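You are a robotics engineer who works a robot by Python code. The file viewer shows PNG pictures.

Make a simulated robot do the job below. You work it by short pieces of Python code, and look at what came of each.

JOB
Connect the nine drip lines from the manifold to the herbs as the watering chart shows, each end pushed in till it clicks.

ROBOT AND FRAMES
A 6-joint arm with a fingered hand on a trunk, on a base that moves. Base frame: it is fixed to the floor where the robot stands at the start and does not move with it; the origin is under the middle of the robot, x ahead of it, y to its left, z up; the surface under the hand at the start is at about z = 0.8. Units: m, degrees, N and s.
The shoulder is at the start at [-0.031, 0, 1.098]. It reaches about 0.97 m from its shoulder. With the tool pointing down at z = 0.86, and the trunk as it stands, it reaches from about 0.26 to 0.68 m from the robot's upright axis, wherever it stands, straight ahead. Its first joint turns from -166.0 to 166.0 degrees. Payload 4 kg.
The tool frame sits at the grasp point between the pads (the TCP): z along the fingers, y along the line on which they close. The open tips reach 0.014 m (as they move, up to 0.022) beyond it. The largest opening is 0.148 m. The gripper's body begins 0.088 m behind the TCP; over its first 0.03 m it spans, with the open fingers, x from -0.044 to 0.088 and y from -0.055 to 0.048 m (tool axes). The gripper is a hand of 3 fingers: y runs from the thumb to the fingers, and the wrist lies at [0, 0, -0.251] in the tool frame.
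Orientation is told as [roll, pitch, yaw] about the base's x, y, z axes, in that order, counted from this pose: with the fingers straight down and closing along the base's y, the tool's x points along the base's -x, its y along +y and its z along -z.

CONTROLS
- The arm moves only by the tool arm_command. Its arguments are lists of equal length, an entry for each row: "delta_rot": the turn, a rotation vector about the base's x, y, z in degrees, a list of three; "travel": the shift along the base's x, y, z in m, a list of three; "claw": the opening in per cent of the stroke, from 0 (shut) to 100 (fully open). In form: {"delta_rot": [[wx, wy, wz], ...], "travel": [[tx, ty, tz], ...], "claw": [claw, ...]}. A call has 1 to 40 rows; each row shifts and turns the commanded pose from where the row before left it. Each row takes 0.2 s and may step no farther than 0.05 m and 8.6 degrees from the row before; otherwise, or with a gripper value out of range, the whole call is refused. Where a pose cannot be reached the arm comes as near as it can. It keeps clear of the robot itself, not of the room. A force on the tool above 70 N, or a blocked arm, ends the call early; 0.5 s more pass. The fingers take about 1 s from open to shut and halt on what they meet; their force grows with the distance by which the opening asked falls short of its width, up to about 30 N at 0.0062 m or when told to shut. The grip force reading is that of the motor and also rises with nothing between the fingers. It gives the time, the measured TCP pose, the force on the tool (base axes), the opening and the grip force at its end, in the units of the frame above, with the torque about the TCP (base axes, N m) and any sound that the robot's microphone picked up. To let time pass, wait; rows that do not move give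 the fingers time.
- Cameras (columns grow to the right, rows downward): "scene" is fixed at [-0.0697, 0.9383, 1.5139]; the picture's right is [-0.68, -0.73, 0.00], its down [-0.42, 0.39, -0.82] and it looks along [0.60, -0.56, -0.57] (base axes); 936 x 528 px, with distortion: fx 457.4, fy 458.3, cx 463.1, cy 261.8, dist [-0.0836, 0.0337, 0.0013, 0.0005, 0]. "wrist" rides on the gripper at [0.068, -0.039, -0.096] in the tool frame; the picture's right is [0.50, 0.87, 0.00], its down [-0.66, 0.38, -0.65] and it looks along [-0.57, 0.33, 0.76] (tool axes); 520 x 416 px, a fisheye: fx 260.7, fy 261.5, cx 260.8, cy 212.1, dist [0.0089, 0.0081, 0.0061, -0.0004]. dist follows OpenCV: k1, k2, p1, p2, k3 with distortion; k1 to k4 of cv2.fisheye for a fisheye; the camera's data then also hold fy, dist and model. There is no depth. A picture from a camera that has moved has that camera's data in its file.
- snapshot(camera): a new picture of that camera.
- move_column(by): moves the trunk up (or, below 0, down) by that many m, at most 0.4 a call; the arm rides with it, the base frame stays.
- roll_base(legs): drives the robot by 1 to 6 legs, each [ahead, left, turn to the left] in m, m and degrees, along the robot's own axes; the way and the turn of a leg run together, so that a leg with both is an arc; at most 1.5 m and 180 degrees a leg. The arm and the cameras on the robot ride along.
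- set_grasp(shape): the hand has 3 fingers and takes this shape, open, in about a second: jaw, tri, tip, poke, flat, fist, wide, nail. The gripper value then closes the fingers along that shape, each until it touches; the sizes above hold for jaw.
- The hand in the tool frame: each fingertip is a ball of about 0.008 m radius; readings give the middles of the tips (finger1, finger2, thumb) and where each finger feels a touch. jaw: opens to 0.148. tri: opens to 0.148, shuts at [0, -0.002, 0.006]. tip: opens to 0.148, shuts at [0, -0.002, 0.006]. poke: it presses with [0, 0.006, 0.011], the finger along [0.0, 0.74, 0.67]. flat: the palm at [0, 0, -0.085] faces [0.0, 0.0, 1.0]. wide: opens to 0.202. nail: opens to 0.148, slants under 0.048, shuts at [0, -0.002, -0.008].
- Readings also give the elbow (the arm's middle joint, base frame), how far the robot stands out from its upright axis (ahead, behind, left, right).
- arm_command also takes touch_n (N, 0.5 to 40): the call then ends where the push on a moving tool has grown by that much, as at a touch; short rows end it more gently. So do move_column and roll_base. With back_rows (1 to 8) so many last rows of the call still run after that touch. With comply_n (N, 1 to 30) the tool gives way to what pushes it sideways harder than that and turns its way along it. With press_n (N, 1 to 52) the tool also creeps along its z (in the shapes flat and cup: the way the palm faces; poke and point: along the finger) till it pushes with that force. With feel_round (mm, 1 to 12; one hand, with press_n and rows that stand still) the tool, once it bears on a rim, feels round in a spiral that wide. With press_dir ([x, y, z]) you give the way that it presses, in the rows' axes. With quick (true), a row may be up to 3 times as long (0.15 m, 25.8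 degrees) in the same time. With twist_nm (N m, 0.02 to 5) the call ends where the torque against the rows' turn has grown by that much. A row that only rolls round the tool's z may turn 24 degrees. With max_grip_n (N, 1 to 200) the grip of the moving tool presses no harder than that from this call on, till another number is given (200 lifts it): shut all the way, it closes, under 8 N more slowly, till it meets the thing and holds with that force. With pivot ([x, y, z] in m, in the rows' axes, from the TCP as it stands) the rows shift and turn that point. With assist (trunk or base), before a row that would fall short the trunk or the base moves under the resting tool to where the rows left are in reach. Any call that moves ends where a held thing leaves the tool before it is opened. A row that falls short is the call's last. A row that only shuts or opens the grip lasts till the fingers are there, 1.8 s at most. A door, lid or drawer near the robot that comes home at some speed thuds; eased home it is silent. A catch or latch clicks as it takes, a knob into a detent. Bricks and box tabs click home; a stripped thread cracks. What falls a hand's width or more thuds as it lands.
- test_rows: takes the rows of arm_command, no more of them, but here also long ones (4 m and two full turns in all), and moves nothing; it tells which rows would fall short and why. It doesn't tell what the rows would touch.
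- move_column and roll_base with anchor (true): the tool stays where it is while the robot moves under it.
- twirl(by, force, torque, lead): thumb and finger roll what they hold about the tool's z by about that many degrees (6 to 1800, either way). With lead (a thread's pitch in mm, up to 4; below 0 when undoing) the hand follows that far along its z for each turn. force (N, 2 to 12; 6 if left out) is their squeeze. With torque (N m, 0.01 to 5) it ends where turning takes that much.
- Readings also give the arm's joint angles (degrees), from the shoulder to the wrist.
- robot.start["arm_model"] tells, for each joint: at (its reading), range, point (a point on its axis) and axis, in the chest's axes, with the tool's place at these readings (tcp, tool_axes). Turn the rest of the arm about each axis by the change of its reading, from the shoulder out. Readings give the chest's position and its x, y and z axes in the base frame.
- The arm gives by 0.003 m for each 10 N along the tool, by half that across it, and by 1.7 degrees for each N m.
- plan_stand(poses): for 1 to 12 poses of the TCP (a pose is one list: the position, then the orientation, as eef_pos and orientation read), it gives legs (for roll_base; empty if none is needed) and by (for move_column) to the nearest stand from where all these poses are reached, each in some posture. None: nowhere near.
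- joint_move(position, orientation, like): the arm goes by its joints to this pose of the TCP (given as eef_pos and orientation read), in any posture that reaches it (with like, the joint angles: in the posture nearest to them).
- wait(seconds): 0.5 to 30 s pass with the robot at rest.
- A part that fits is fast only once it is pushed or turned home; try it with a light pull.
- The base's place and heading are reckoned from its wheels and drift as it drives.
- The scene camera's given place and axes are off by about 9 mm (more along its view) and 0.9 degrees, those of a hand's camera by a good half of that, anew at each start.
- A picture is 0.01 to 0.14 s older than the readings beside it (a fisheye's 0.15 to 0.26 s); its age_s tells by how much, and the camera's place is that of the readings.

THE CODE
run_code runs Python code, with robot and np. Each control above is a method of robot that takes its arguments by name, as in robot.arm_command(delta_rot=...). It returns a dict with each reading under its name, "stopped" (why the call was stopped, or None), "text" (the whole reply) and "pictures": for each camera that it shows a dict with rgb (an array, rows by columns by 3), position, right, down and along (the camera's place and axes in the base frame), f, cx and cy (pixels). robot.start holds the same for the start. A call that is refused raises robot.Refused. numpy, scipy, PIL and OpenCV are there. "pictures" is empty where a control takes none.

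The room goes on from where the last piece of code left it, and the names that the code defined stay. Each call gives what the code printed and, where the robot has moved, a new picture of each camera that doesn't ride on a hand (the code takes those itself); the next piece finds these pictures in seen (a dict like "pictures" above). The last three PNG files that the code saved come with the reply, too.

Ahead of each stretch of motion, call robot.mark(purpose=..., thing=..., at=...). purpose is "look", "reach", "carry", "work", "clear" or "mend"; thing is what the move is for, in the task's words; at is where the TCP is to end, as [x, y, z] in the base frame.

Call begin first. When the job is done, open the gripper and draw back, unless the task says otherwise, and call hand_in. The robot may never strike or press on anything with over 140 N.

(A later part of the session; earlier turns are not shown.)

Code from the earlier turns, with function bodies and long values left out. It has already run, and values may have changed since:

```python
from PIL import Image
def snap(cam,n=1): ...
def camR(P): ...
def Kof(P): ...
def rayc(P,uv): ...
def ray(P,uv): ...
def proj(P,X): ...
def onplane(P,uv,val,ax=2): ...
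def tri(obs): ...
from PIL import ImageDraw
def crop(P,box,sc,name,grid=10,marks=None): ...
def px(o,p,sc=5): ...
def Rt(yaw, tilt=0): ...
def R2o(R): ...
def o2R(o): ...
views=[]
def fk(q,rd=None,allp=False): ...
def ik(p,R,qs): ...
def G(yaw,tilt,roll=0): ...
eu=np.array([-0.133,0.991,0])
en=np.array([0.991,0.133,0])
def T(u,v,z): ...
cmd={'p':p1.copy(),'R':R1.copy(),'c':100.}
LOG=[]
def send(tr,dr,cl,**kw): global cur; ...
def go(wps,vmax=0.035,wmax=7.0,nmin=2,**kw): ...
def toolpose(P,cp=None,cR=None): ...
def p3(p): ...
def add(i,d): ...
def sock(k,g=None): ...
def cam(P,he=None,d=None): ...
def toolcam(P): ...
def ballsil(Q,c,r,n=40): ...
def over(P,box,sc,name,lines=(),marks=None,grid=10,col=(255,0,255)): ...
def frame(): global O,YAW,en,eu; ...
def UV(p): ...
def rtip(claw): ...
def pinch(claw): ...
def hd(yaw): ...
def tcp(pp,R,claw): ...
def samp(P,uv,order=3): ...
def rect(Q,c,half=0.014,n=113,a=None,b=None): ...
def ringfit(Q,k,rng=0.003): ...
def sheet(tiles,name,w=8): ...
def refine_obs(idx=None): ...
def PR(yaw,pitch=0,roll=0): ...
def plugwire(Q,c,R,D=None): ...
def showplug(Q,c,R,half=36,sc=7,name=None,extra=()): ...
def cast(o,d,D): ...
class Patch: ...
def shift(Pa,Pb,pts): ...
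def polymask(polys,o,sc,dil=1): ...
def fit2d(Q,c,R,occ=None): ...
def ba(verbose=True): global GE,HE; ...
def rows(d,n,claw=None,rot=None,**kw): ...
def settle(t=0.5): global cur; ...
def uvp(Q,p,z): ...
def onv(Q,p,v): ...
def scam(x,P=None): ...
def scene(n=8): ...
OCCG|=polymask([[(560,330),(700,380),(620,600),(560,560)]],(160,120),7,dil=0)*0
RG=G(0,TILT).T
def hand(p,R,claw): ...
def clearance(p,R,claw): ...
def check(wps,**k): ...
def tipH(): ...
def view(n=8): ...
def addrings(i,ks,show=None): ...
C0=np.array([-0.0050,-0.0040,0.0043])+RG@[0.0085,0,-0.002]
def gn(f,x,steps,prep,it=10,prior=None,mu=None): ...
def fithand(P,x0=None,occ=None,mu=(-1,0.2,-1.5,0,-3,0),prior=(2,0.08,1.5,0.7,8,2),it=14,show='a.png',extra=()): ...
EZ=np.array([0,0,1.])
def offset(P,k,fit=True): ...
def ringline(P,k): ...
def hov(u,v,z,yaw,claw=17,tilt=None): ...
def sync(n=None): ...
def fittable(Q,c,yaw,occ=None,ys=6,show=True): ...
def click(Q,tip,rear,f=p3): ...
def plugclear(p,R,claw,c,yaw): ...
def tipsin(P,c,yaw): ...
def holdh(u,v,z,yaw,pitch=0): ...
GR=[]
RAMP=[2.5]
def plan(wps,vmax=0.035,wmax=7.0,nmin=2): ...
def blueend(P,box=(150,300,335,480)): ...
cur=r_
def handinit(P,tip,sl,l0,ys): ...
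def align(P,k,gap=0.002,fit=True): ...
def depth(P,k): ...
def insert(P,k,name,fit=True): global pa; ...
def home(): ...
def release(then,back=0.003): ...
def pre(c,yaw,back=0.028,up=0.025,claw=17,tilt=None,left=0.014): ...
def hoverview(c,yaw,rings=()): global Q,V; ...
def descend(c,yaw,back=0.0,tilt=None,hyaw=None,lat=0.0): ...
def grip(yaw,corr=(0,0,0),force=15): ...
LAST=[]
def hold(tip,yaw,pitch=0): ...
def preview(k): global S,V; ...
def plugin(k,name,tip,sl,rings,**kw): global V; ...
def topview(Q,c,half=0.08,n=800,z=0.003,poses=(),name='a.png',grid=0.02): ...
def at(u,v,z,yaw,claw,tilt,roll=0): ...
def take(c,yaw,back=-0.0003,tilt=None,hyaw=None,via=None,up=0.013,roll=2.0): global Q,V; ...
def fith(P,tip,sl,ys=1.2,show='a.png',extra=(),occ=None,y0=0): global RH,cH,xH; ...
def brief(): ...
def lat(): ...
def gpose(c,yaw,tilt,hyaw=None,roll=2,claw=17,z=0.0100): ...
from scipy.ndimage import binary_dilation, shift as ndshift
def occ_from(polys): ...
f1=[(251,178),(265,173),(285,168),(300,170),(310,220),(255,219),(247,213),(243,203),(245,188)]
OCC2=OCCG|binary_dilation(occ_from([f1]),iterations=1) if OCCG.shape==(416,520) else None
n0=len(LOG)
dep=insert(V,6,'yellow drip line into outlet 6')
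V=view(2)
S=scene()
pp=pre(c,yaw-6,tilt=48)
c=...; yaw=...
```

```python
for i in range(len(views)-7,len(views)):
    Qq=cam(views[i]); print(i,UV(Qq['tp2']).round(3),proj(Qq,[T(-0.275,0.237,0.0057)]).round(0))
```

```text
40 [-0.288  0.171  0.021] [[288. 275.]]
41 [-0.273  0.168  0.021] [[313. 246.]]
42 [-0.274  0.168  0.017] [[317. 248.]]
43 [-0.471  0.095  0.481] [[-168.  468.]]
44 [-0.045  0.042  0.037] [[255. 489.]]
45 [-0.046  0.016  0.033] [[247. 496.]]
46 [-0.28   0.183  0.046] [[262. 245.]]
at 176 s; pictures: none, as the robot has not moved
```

```python
Q9=cam(views[41]); c9,y9,t=fittable(Q9,T(-0.277,0.238,0.0057),-83.5); t.save('b.png')
def linkgap(pose,cc,yy):
    X,r=hand(*pose); out=[]
    for f in range(3):
        P=np.concatenate([np.linspace(X[5*f+i],X[5*f+i+1],8) for i in range(3)]); rr=np.concatenate([np.linspace(r[5*f+i],r[5*f+i+1],8) for i in range(3)])
        W=np.array([T(*p) for p in P]); L=(W-cc)@PR(yy); d=np.linalg.norm(np.maximum(np.abs(L)-[.0115,.00565,.00565],0),axis=1)-rr; out.append(d.min()*1e3)
    return np.round(out,1)
for tl in (44,48,52):
    for dy in (0,-6,-12):
        print(tl,dy,linkgap(gpose(c,yaw,tl,yaw+dy),c9,y9),linkgap(gpose(c,yaw,tl,yaw+dy,claw=14),c9,y9),linkgap(gpose(c,yaw,tl,yaw+dy,claw=0,z=0.008),c9,y9))
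```

```text
plug uv [-0.2741  0.2376  0.0057] yaw -83.7 dx [ 0.02  2.94 -0.17] rms 0.6
44 0 [45.  -1.7 42. ] [42.4 -1.  40.2] [35.2 -2.7 36.1]
44 -6 [43.7 -1.5 42.7] [41.2 -0.2 40.8] [34.3 -0.9 36.8]
44 -12 [42.3 -0.2 43.2] [39.9  1.3 41.4] [33.4  1.4 37.4]
48 0 [44.3 -3.  42. ] [41.8 -2.3 40.2] [34.7 -4.2 36.1]
48 -6 [43.1 -2.4 42.7] [40.7 -1.3 40.8] [33.9 -2.3 36.8]
48 -12 [41.8 -1.  43.2] [39.4  0.4 41.3] [33.   0.1 37.4]
52 0 [43.7 -4.3 42. ] [41.2 -3.6 40.2] [34.2 -5.8 36.2]
52 -6 [42.5 -3.5 42.6] [40.1 -2.5 40.8] [33.4 -4.  36.9]
52 -12 [41.3 -2.1 43.2] [39.  -0.8 41.3] [32.6 -1.5 37.5]
at 176 s; pictures: b.png
```

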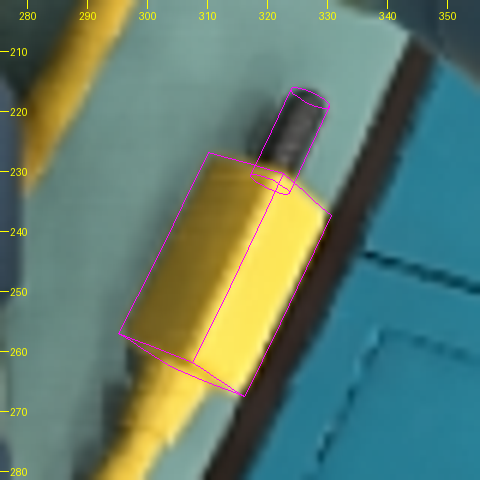

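```python
ok=take(c,yaw,tilt=46,hyaw=yaw-9)
print(ok,LAST)
```

```text
rows 6 ok True min [ 12.  38.   0. 112. 100. -48.  32.] max [ 16.  41.   0. 114. 105. -44.  38.] step 1.0 {'table': 11}
t 178.3 eef [0.4574, 0.067, 0.8234] err mm [-0.   1.7  2.1] F [0.4, 1.7, 12.0] M [0.25, 0.34, -0.11] open 0.0243 gf 0.0 
 tips [[0.019, 0.01, 0.0064], [-0.0123, 0.0132, 0.0051], [-0.0007, -0.02, 0.0052]] q [16.0, 40.5, 0.0, 112.9, 100.9, -43.9, 36.2] ['mean force: [0.24, 1.62, 11.31]', 'touch: [-, [-0.0331, 0.0179, -0.0033], -]']
plug uv [-0.3112  0.201   0.0057] yaw -81.8 dx [ 0.47 -0.13  0.61] rms 0.56
tips in plug frame [[13.5, -3.4, 28.6], [-7.9, -18.1, 10.8], [-6.6, 16.9, 6.8]] mid [-7.2 -0.6  8.8]
NOT closing [ 1.0288  0.5981 -1.5   ]
False [array([0.4592, 0.0616, 0.8057]), np.float64(-81.7565168690878), array([ 1.0288,  0.5981, -1.5   ])]
at 178 s; pictures: scene, c.png
```

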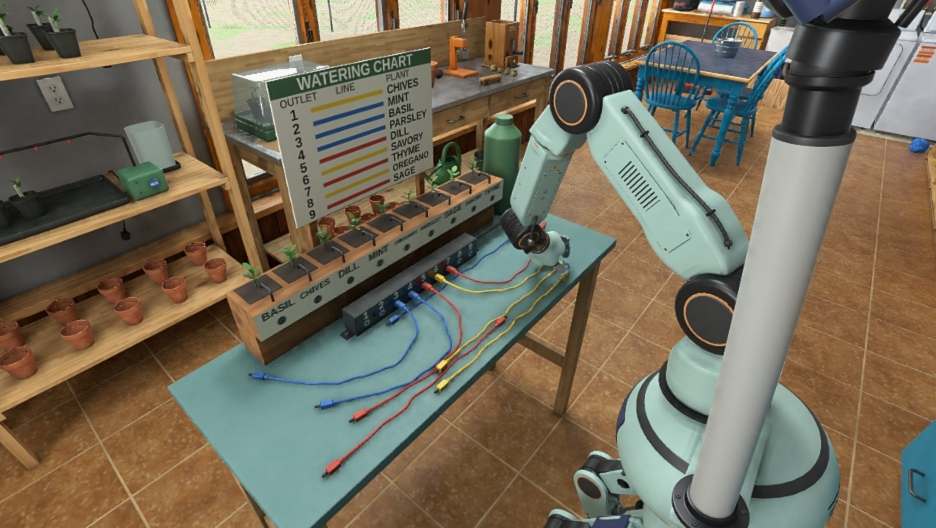

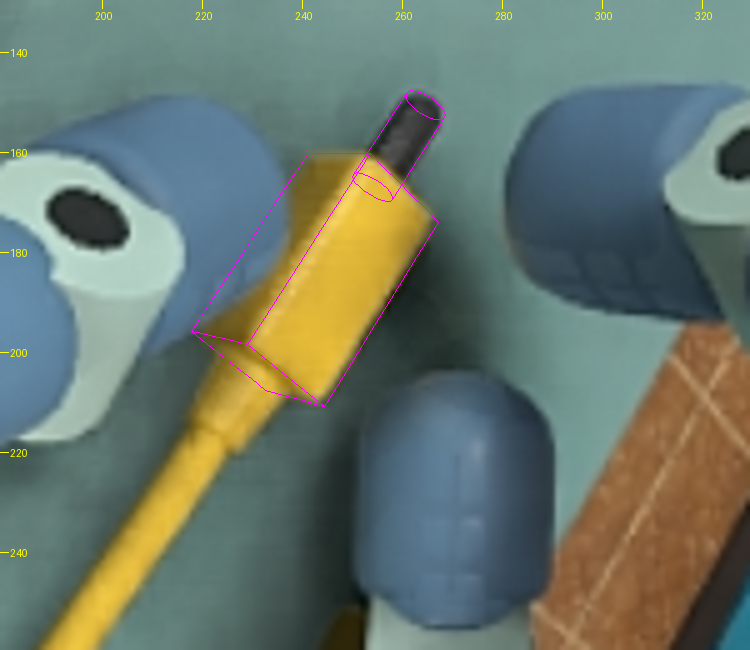

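```python
Q=cam(V); tp=np.array(cur['touch'][1]); W=Q['tp2']+Q['tR2']@tp; print(UV(W), ((W-c9)@PR(y9)*1e3).round(1))
print([UV(Q['tp2']+Q['tR2']@np.array(t)).round(4) for t in cur['fingertips']])
X,r=hand(Q['tp2'],Q['tR2'],17); print(X[5:10].round(4)); print(UV(cmd['p']),UV(Q['tp2']))
over(V,(0,0,520,416),2,'a.png',plugwire(Q,c9,PR(y9)),grid=20)
S=scene(); crop(S,(500,220,600,310),9,'b.png',10)
```

```text
[-0.2851  0.2312  0.0107] [11.   6.5  5. ]
[array([-0.3249,  0.204 ,  0.0343]), array([-0.3039,  0.2193,  0.0164]), array([-0.3042,  0.1843,  0.0125])]
[[-0.2998  0.2183  0.0123]
 [-0.2753  0.2291  0.0229]
 [-0.2609  0.2343  0.0303]
 [-0.2465  0.2395  0.0377]
 [-0.2206  0.2264  0.0728]]
[-0.3074  0.2023  0.0213] [-0.3054  0.2019  0.0233]
at 179 s; pictures: a.png, b.png
```

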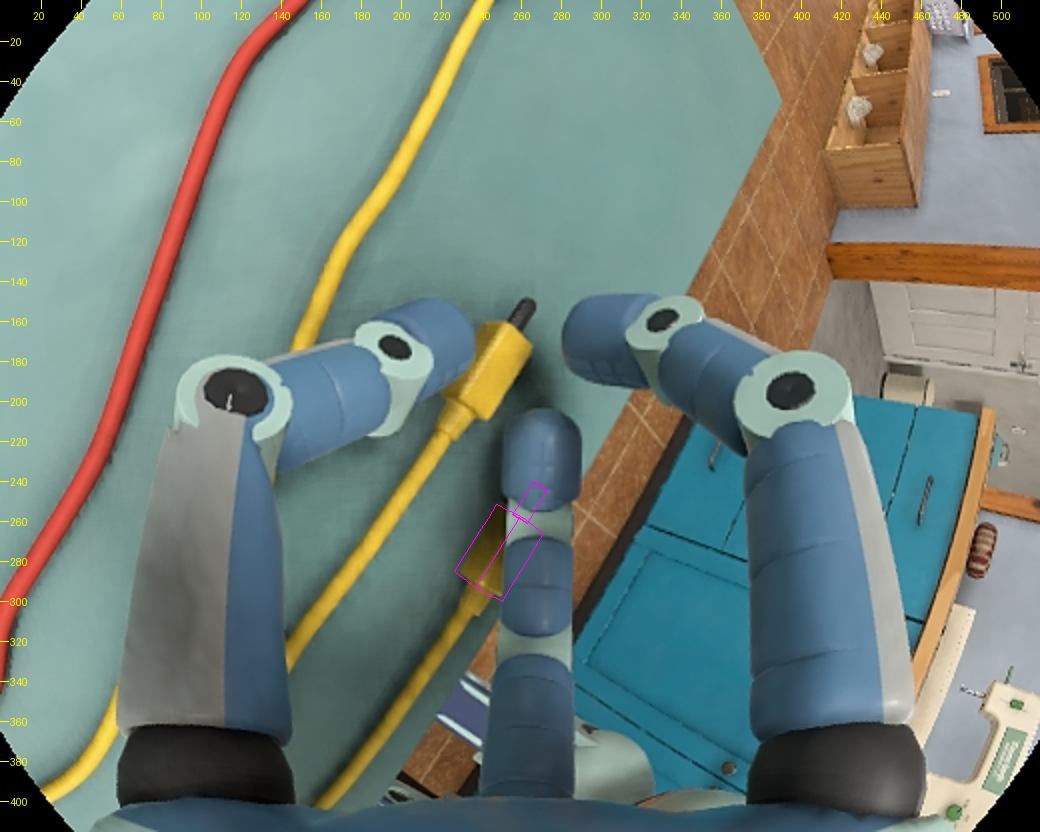

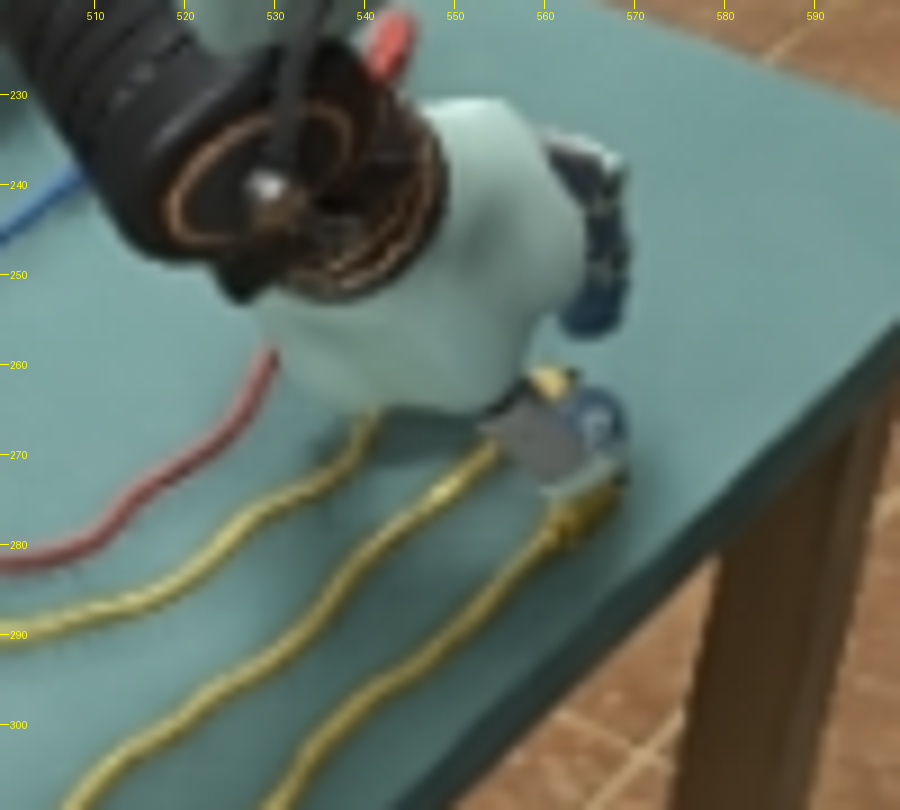

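```python
c,yaw=LAST[0],LAST[1]
topview(Q,c,0.06,840,0.0025,[],name='a.png',grid=0.01)
print(cmd['c'])
```

```text
17.0
at 179 s; pictures: a.png
```

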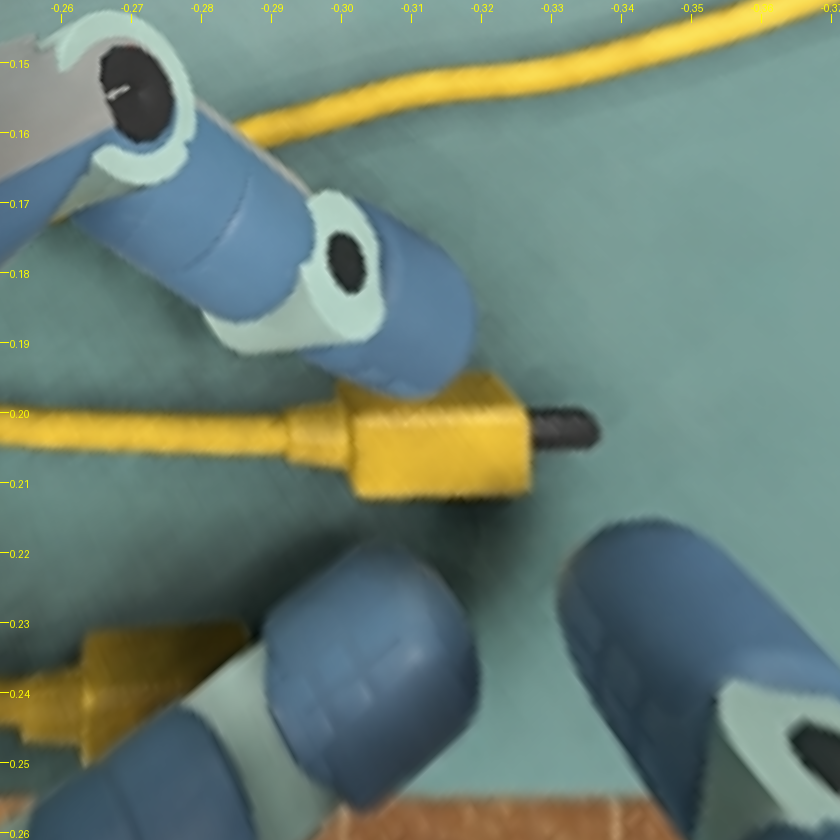

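```python
robot.mark(purpose='mend',thing='yellow drip line for outlet 8',at=gpose(c+eu*0+en*0.009,yaw,44,yaw-13)[0].tolist())
w=[gpose(c+en*0.003,yaw,45.5,yaw-10,z=0.0155),gpose(c+en*0.012,yaw,44,yaw-13,z=0.0150),gpose(c+en*0.009,yaw,44,yaw-13,z=0.0098)]
go(w,vmax=0.005,wmax=3); settle(); V=view(); Q=cam(V)
c2,y2,t=fittable(Q,c+en*0.007,yaw-5); print(tipsin(V,c2,y2)[1:].mean(0))
over(V,(180,130,330,260),5,'c.png',plugwire(Q,c2,PR(y2)),grid=20); topview(Q,c,0.06,840,0.0025,[],name='a.png',grid=0.01)
```

```text
t 180.3 eef [0.4664, 0.0691, 0.8208] err mm [-0.2  3.3 -0.2] F [-1.1, 2.7, 6.0] M [0.09, 0.1, -0.04] open 0.0253 gf 0.1 
 tips [[0.019, 0.01, 0.0064], [-0.0199, 0.0072, 0.005], [-0.0007, -0.02, 0.0052]] q [16.3, 41.1, 0.0, 109.4, 107.6, -43.8, 31.8] ['touch: [-, [-0.0223, 0.0018, 0.0123], -]', "joints allow a turn about the tool's z of: [140.0, -200.0]"]
t 180.8 eef [0.4682, 0.0671, 0.8216] err mm [1.6 1.3 0.6] F [0.7, 1.2, 2.6] M [0.0, 0.05, 0.0] open 0.024 gf 0.1 
 tips [[0.019, 0.01, 0.0064], [-0.0168, 0.009, 0.0061], [-0.0007, -0.02, 0.0052]] q [16.3, 41.3, 0.0, 109.4, 107.3, -43.7, 32.3] ['mean force: [-0.01, 1.28, 3.79]', 'touch: [-, [-0.0192, 0.0045, 0.0146], [-0.0051, -0.0223, 0.0149]]']
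plug uv [-0.3125  0.1919  0.0057] yaw -78.5 dx [ 2.24 -1.02  8.25] rms 0.65
tips in plug frame [[13.3, -4.5, 26.0], [-13.2, -13.7, 3.8], [-4.9, 18.4, 5.1]] mid [-9.1  2.3  4.5]
[-9.0533  2.3423  4.4642]
at 181 s; pictures: scene, c.png, a.png
```

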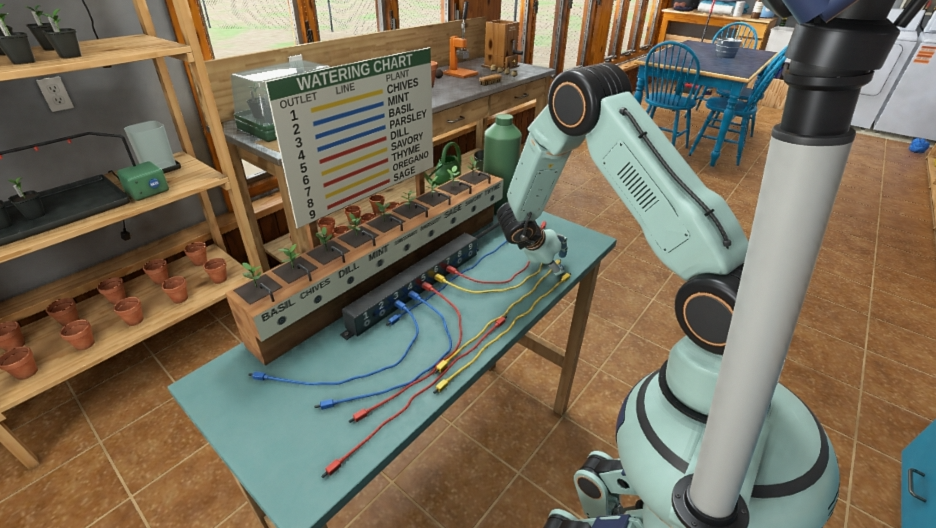

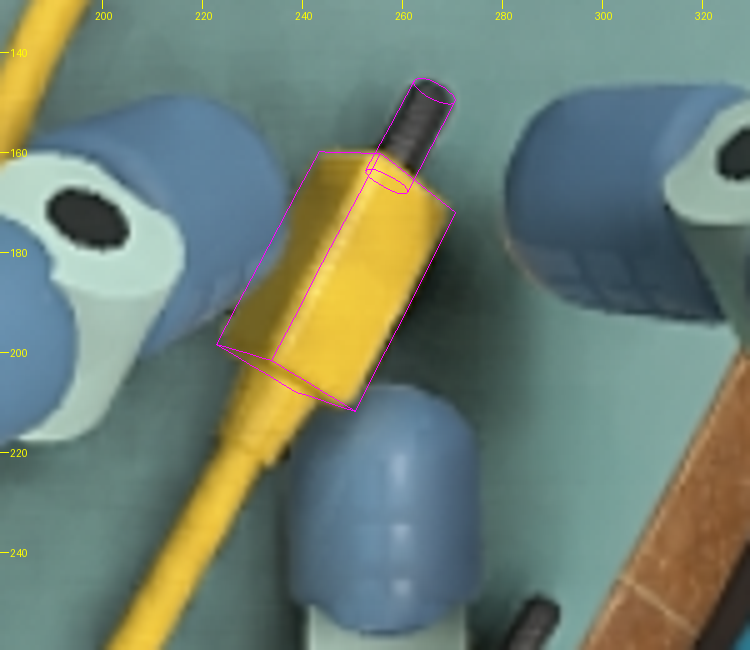

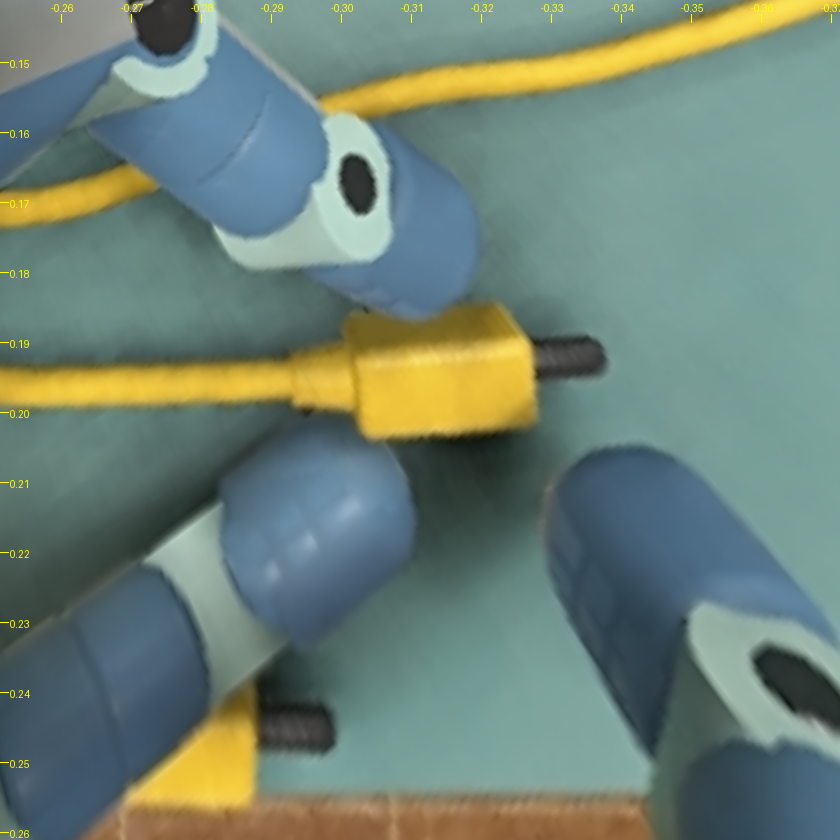

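```python
c,yaw=c2,y2; sync()
go([gpose(c+0.0018*hd(yaw+90),yaw,46,-86,z=0.0108)],vmax=0.004,wmax=4); settle(); V=view(); Q=cam(V)
c2,y2,t=fittable(Q,c,yaw); m=tipsin(V,c2,y2)[1:].mean(0); corr=np.array([-6.2-m[0],-m[1]*0.3,np.clip(3.1-m[2],-1.5,0.7)]); LAST[:]=[c2,y2,corr]; print(corr)
over(V,(180,130,330,260),5,'c.png',plugwire(Q,c2,PR(y2)),grid=20)
if np.abs(corr).max()<3 and np.linalg.norm(cur['mean force'])<2.5:
    GR.clear(); grip(y2,corr); GR.append((cur['fingertips'],cur['touch'])); V=view(4); crop(V,(200,130,300,230),8,'b.png',10)
```

```text
t 182.1 eef [0.4684, 0.0641, 0.8207] err mm [-0.3 -1.1 -1.4] F [-0.6, 1.4, 2.5] M [0.01, 0.06, 0.0] open 0.025 gf 0.1 
 tips [[0.019, 0.01, 0.0064], [-0.0191, 0.0118, 0.0066], [-0.0007, -0.02, 0.0052]] q [16.4, 40.4, 0.0, 114.5, 93.2, -41.9, 39.4] ['touch: [-, [-0.022, 0.008, 0.015], -]', "joints allow a turn about the tool's z of: [130.0, -210.0]"]
t 182.6 eef [0.4686, 0.0638, 0.8203] err mm [-0.1 -1.4 -1.8] F [0.2, 0.2, 1.4] M [-0.01, 0.02, -0.01] open 0.0246 gf 0.0 
 tips [[0.019, 0.01, 0.0064], [-0.0179, 0.0109, 0.0057], [-0.0007, -0.02, 0.0052]] q [16.4, 40.4, 0.0, 114.4, 93.2, -41.8, 39.4] ['mean force: [-0.62, 0.34, 1.89]', 'touch: [-, [-0.0215, 0.0071, 0.0144], -]']
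plug uv [-0.3118  0.1919  0.0057] yaw -78.3 dx [-0.08  0.67  0.18] rms 0.72
tips in plug frame [[17.0, -1.6, 26.1], [-7.7, -16.7, 3.2], [-3.7, 18.4, 4.5]] mid [-5.7  0.9  3.9]
[-0.5133 -0.257  -0.7779]
t 184.3 eef [0.4674, 0.0655, 0.8195] err mm [-0.9 -0.2  0.1] F [-1.1, 0.4, 0.6] M [-0.01, 0.02, 0.02] open 0.0164 gf 11.8 
 tips [[0.001, -0.0001, -0.0013], [-0.0111, 0.0068, 0.0043], [-0.0002, -0.0126, 0.0041]] q [16.3, 40.7, 0.0, 114.5, 92.8, -41.9, 40.1] ['mean force: [-0.18, -0.07, 0.25]', 'touch: [[-0.0019, 0.002, 0.0056], [-0.0081, 0.0024, 0.0032], [-0.0017, -0.0078, 0.0041]]', "joints allow a turn about the tool's z of: [130.0, -210.0]"]
tips in grip frame [[-9.5, -0.4, 11.0], [-8.4, -12.4, 2.1], [-8.7, 9.8, 2.0]] side tips height difference 0.1
at 184 s; pictures: scene, c.png, b.png
```

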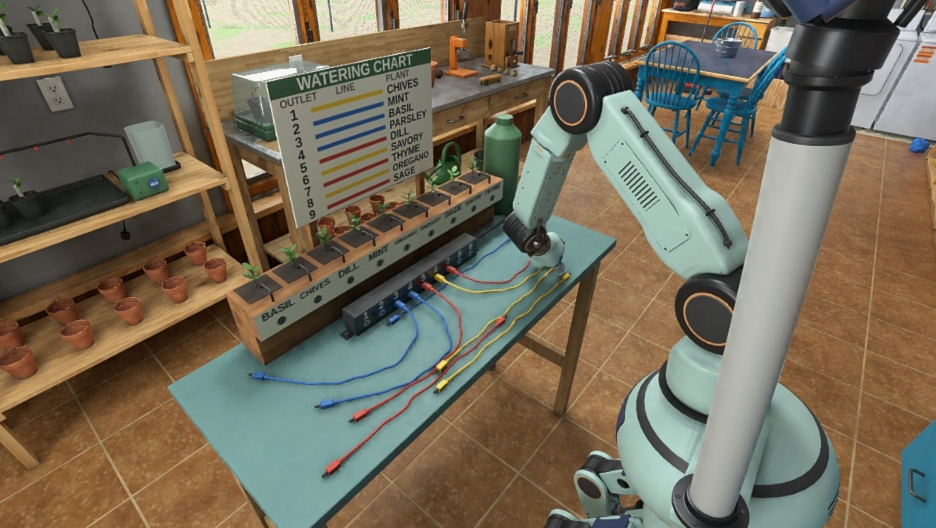

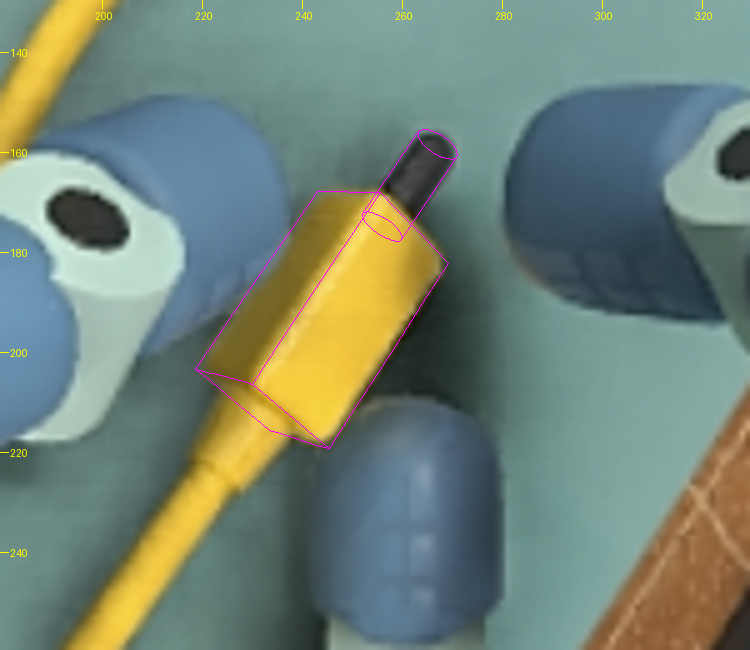

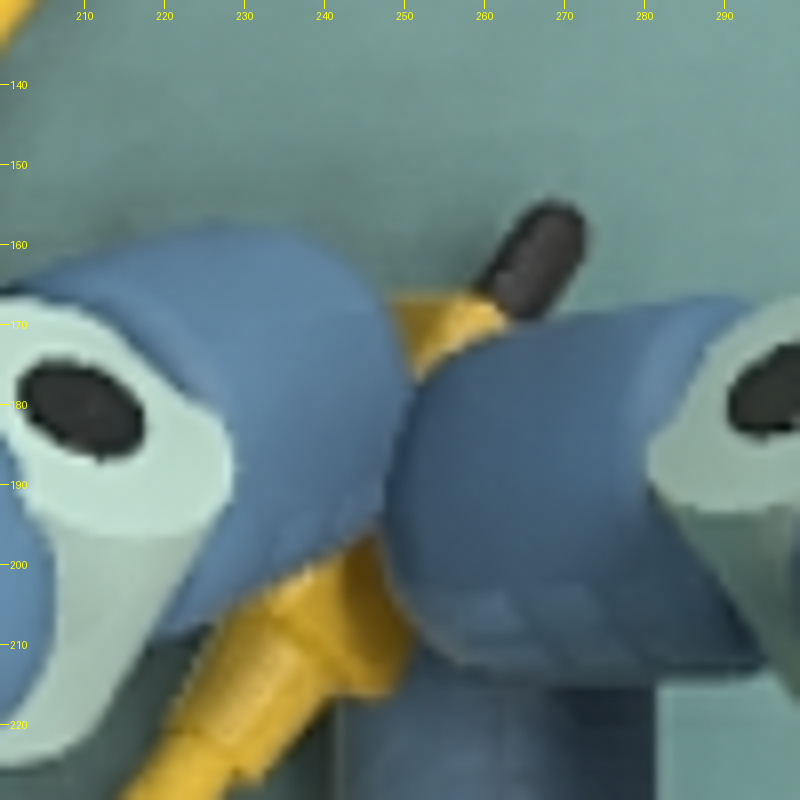

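```python
fith(V,(268,158.5),(226,222),ys=6,y0=2)
sync()
w=[holdh(-0.328,0.178,0.035,-83,-6), holdh(-0.42,0.135,0.11,-72,8), holdh(-0.49,0.125,0.24,-55,24), holdh(-0.515,0.14,0.38,-35,36), holdh(-0.512,0.15,0.478,-15,42)]
w2=[holdh(-0.485,0.145,0.455,-10,40),holdh(-0.41,0.13,0.425,0,35), holdh(-0.30,0.11,0.345,6,25),holdh(-0.195,0.085,0.21,8,12),holdh(-0.145,0.06,0.08,7,0),hold(sock(8)-0.014*en,YAW)]
RAMP[0]=5
if check(w) and check(w+w2):
    robot.mark(purpose='carry',thing='yellow drip line for outlet 8',at=w2[-1][0].tolist())
    go(w); V=view(); crop(V,(200,130,300,230),8,'b.png',10)
```

```text
lat -1.14 init [-2.9 -1.1 -2.1  3.6  5.2  0. ] inhand [-3.17 -1.15 -1.79  4.47  8.63 -0.91] rms 0.52 tip [19.31  1.02  1.63] px [[269.8 157.8]]
rows 18 ok True min [ 16.  18.   0. 108. -43. -67.  37.] max [ 65.  41.   0. 118.  93. -42.  99.] step 13.0 {'table': 10}
rows 36 ok True min [ 16.  12.   0. 108. -57. -73.  37.] max [ 65.  41.   0. 136.  93. -39. 101.] step 13.0 {'manifold': 19, 'table': 10}
t 188.3 eef [0.5201, -0.1315, 1.2795] err mm [ 0.2 -1.9  0.2] F [-0.5, 0.0, 0.1] M [0.04, 0.0, 0.02] open 0.0159 gf 15.1 
 tips [[-0.0005, 0.0, -0.0016], [-0.01, 0.0063, 0.0037], [-0.0002, -0.0126, 0.0041]] q [65.3, 18.5, 0.0, 107.9, -43.0, -67.2, 98.6] ['touch: [-, [-0.0093, 0.0015, 0.0039], [-0.0026, -0.0078, 0.0042]]', "joints allow a turn about the tool's z of: [70.0, -270.0]"]
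at 188 s; pictures: scene, a.png, b.png
```

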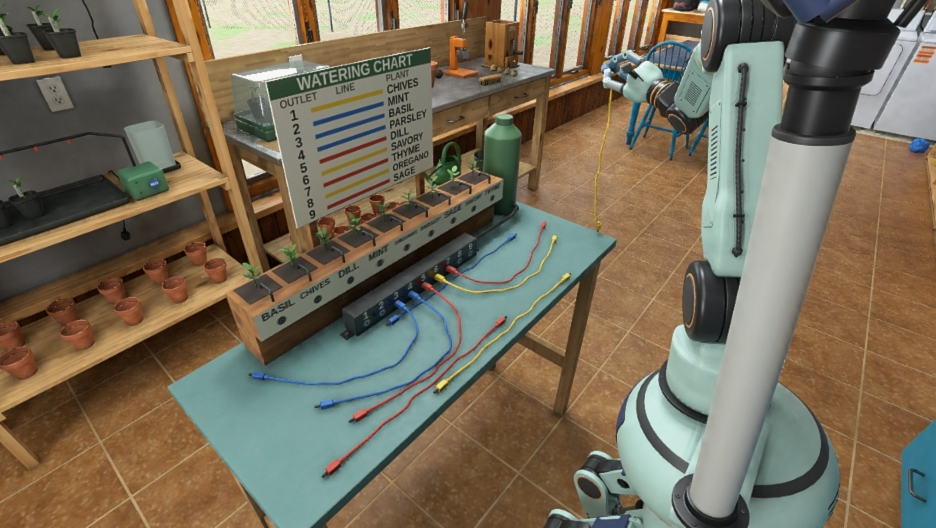

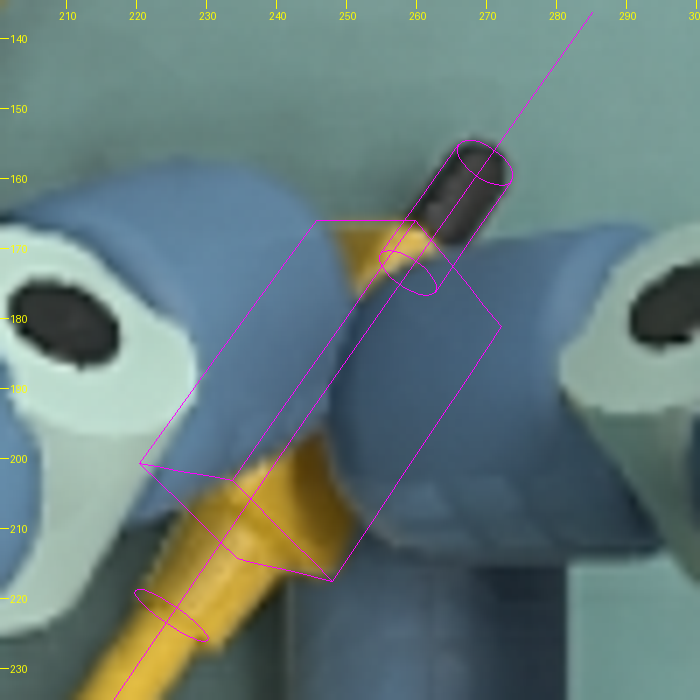

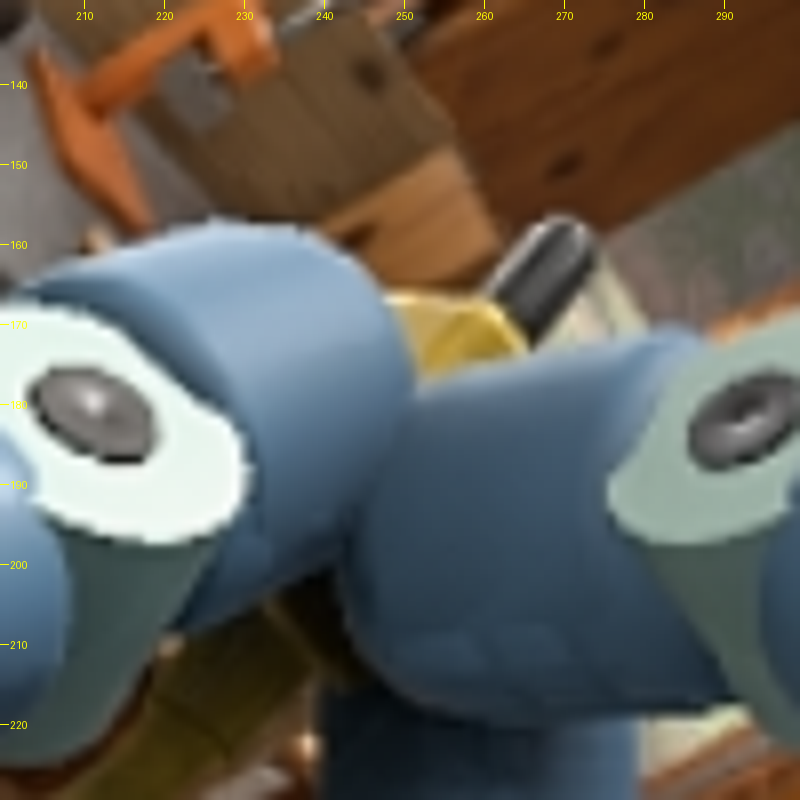

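```python
GR[:]=[(cur['fingertips'],cur['touch'])]
cH=C0+RG@np.array([-2.4,-1.0,-1.8])*1e-3; RH=RG@PR(0,4)
w2=[holdh(-0.495,0.147,0.468,-12,41),holdh(-0.465,0.14,0.448,-7,39),holdh(-0.40,0.128,0.42,0,35), holdh(-0.30,0.11,0.345,6,25),holdh(-0.195,0.085,0.21,8,12),holdh(-0.145,0.06,0.08,7,0),hold(sock(8)-0.014*en-EZ*0.0015,YAW)]
RAMP[0]=4
if check(w2): go(w2); RAMP[0]=2.5; GR.append((cur['fingertips'],cur['touch'])); preview(8); GR.append((cur['fingertips'],cur['touch']))
```

```text
rows 19 ok True min [ 19.  12.   0. 108. -57. -73.  67.] max [ 65.  40.   0. 135. -22. -47. 100.] step 5.0 {'manifold': 21, 'table': 22}
t 193.2 eef [0.5958, 0.2554, 0.8323] err mm [-1.   0.8 -0. ] F [0.2, -0.4, 0.2] M [0.03, 0.04, 0.0] open 0.0159 gf 15.2 
 tips [[-0.0005, 0.0, -0.0016], [-0.01, 0.0063, 0.0037], [-0.0002, -0.0126, 0.0041]] q [19.2, 40.5, 0.0, 123.4, -21.9, -47.9, 66.8] ['touch: [-, [-0.0087, 0.0022, 0.0035], [-0.0023, -0.0083, 0.0033]]', "joints allow a turn about the tool's z of: [100.0, -240.0]"]
t 193.7 eef [0.5959, 0.2552, 0.8324] err mm [-0.9  0.6  0.1] F [0.1, 0.3, -0.4] M [-0.01, -0.01, -0.03] open 0.0159 gf 15.0 
 tips [[-0.0005, 0.0, -0.0016], [-0.01, 0.0063, 0.0037], [-0.0002, -0.0126, 0.0041]] q [19.3, 40.5, 0.0, 123.4, -22.0, -47.9, 66.9] ['mean force: [0.19, -0.03, 0.02]', 'touch: [-, [-0.0092, 0.0022, 0.0041], [-0.0015, -0.0085, 0.0046]]']
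at 194 s; pictures: scene, b.png, a.png
```

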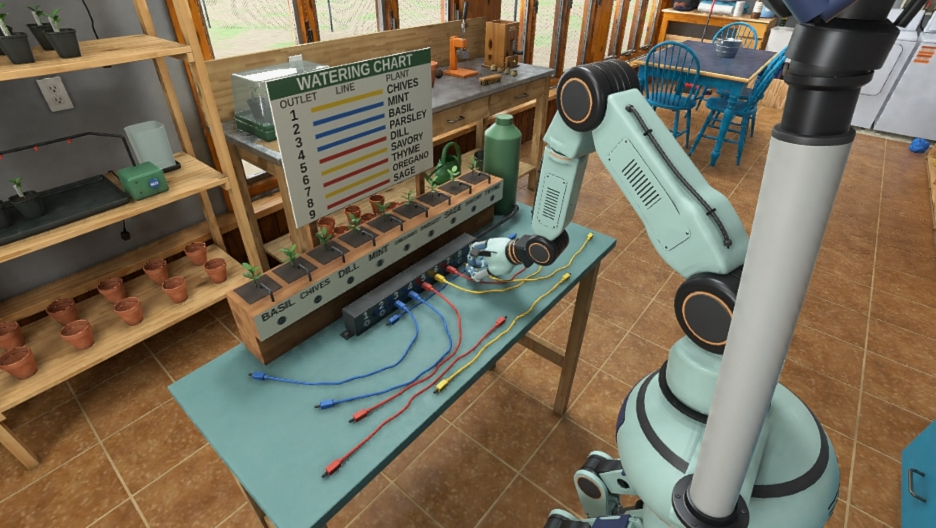

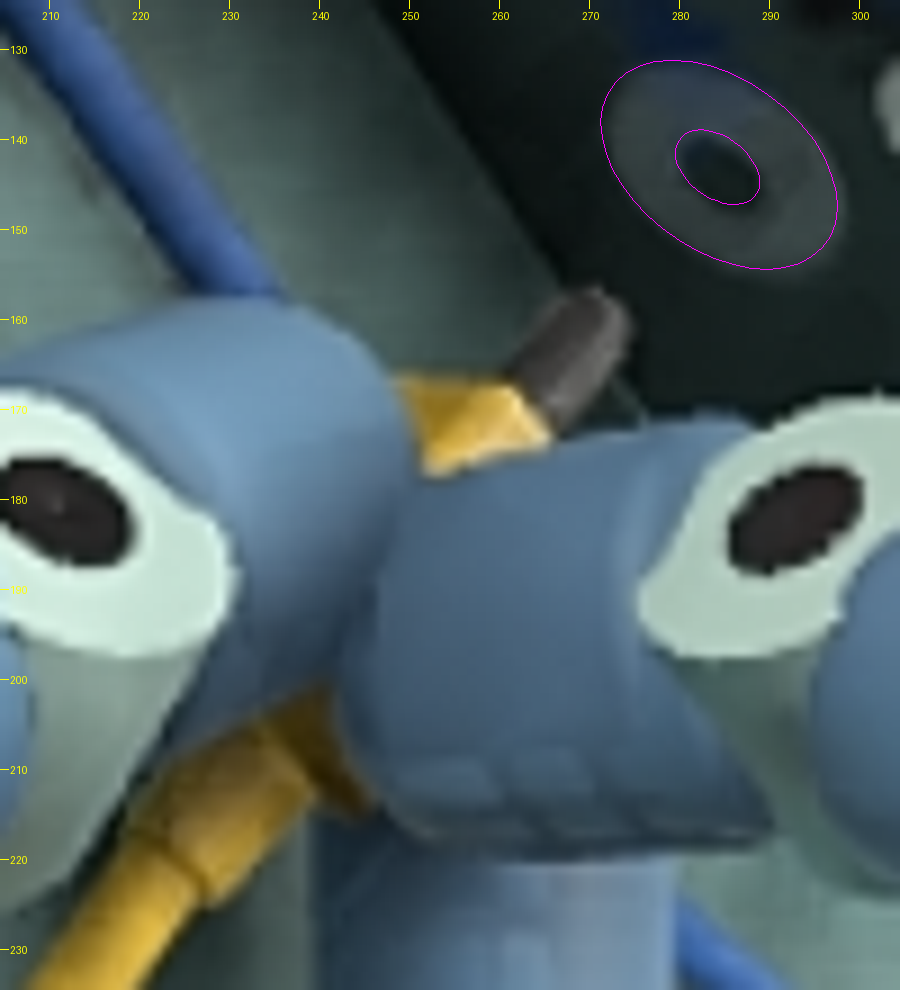

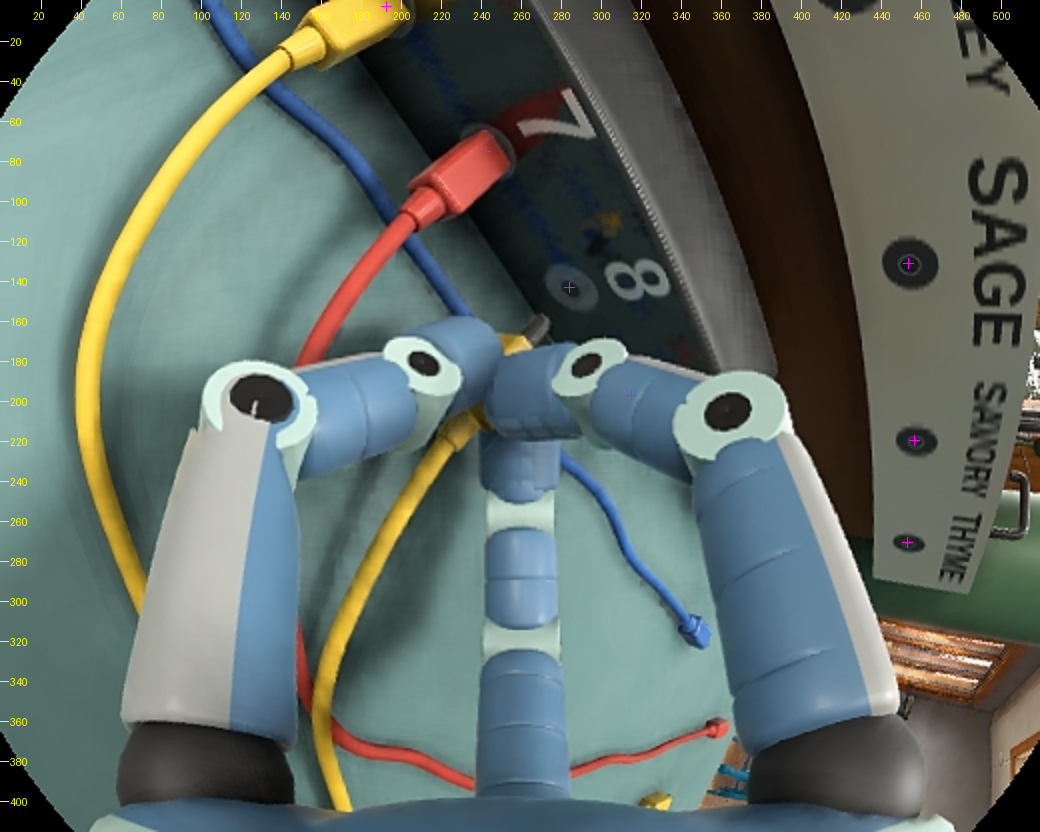

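```python
f1=[(251,177),(265,173),(285,168),(300,170),(310,220),(253,220),(245,213),(240,203),(243,188)]
OCC2=OCCG|binary_dilation(occ_from([f1]),iterations=1)
addrings(len(views)-1,[8,'SAGE','SAVORY','THYME']); ba(False)
for ys in (1.2,6):
    fith(V,(270,160.5),(223.7,221),ys=ys,occ=OCC2,extra=ringline(V,8),show='a.png' if ys==6 else None); offset(V,8)
```

```text
8 [-0.81  0.25]; SAGE [-0.49  0.69]; SAVORY [-0.88  0.75]; THYME [-1.06  0.88]; 
lat -0.91 init [-3.1 -0.9 -2.   0.4  7.1  0. ] inhand [-3.14 -0.91 -1.83  0.27  8.14 -0.51] rms 0.47 tip [19.43 -0.77  1.4 ] px [[271.2 160.3]]
socket 8 - tip (in,left,up) mm [15.21 -0.93  0.29] ring res [ 0.01 -0.07 -0.02] plug yaw 0.5 pitch 4.3
lat -0.91 init [-3.1 -0.9 -2.   0.5  7.2  0. ] inhand [-3.21 -0.91 -1.77  0.83  8.67  0.09] rms 0.46 tip [19.33 -0.5   1.67] px [[271.2 160. ]]
socket 8 - tip (in,left,up) mm [15.29 -1.2   0.02] ring res [ 0.01 -0.07 -0.02] plug yaw 1.1 pitch 4.9
at 194 s; pictures: a.png
```

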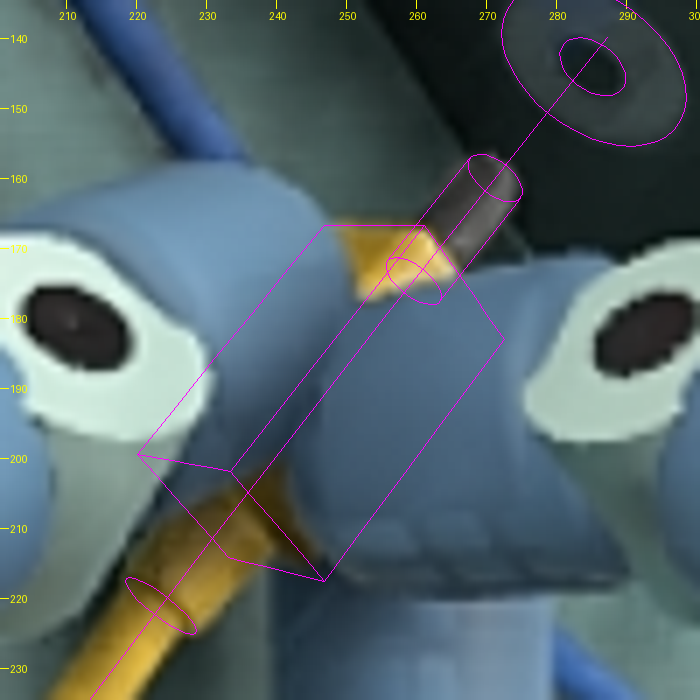

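```python
def push(k,name):
    global V,S
    n0=len(LOG); dep=insert(V,k,name)
    if dep>0.0024: home()
    ok=any('snap' in t or 'click' in t for t in LOG[n0:]); print('SNAP' if ok else 'no snap')
    V=view(2); over(V,(205,125,305,235),7,'b.png',ringline(V,k))
    S=scene(); topview(S,T(0,0.1,0),0.55,1100,0.003,[],name='c.png',grid=0.1); return ok
fith(V,(270,160.5),(223.7,221),ys=3,occ=OCC2,show=None)
push(8,'yellow drip line into outlet 8')
```

```text
lat -0.91 init [-3.1 -0.9 -2.   0.5  7.2  0. ] inhand [-3.2  -0.9  -1.77  0.78  8.64 -0.1 ] rms 0.46 tip [19.34 -0.53  1.66] px [[271.2 160. ]]
shift [13.2  0.8  2.3] turn [-0.5  4.8 -1. ]
t 196.0 eef [0.6151, 0.257, 0.8351] err mm [-2.7  0.7  0.5] F [-3.9, 0.3, 0.6] M [0.01, 0.03, 0.07] open 0.0159 gf 14.9 
 tips [[-0.0005, 0.0, -0.0016], [-0.01, 0.0063, 0.0037], [-0.0002, -0.0126, 0.0041]] q [17.6, 38.7, 0.0, 118.7, -22.0, -36.7, 69.9] ['touch: [-, [-0.009, 0.0029, 0.0036], [-0.0019, -0.0082, 0.0037]]', "joints allow a turn about the tool's z of: [100.0, -240.0]"]
depth about 3.0
t 198.3 eef [0.6251, 0.2575, 0.8343] err mm [-4.9 -0.2 -0.3] F [-12.2, -0.4, 2.5] M [0.0, 0.09, 0.07] open 0.0166 gf 14.6 
 tips [[-0.0005, 0.0, -0.0016], [-0.0112, 0.0047, 0.0042], [-0.0002, -0.0126, 0.0041]] q [17.2, 39.2, 0.0, 116.8, -22.2, -35.0, 70.8] ['touch: [[-0.0026, -0.0043, 0.0039], [-0.0093, 0.0009, 0.0041], [-0.0018, -0.0089, 0.0039]]', "joints allow a turn about the tool's z of: [100.0, -240.0]", 'heard: snap']
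depth about 13.0
SNAP
at 198 s; pictures: scene, b.png, c.png
```

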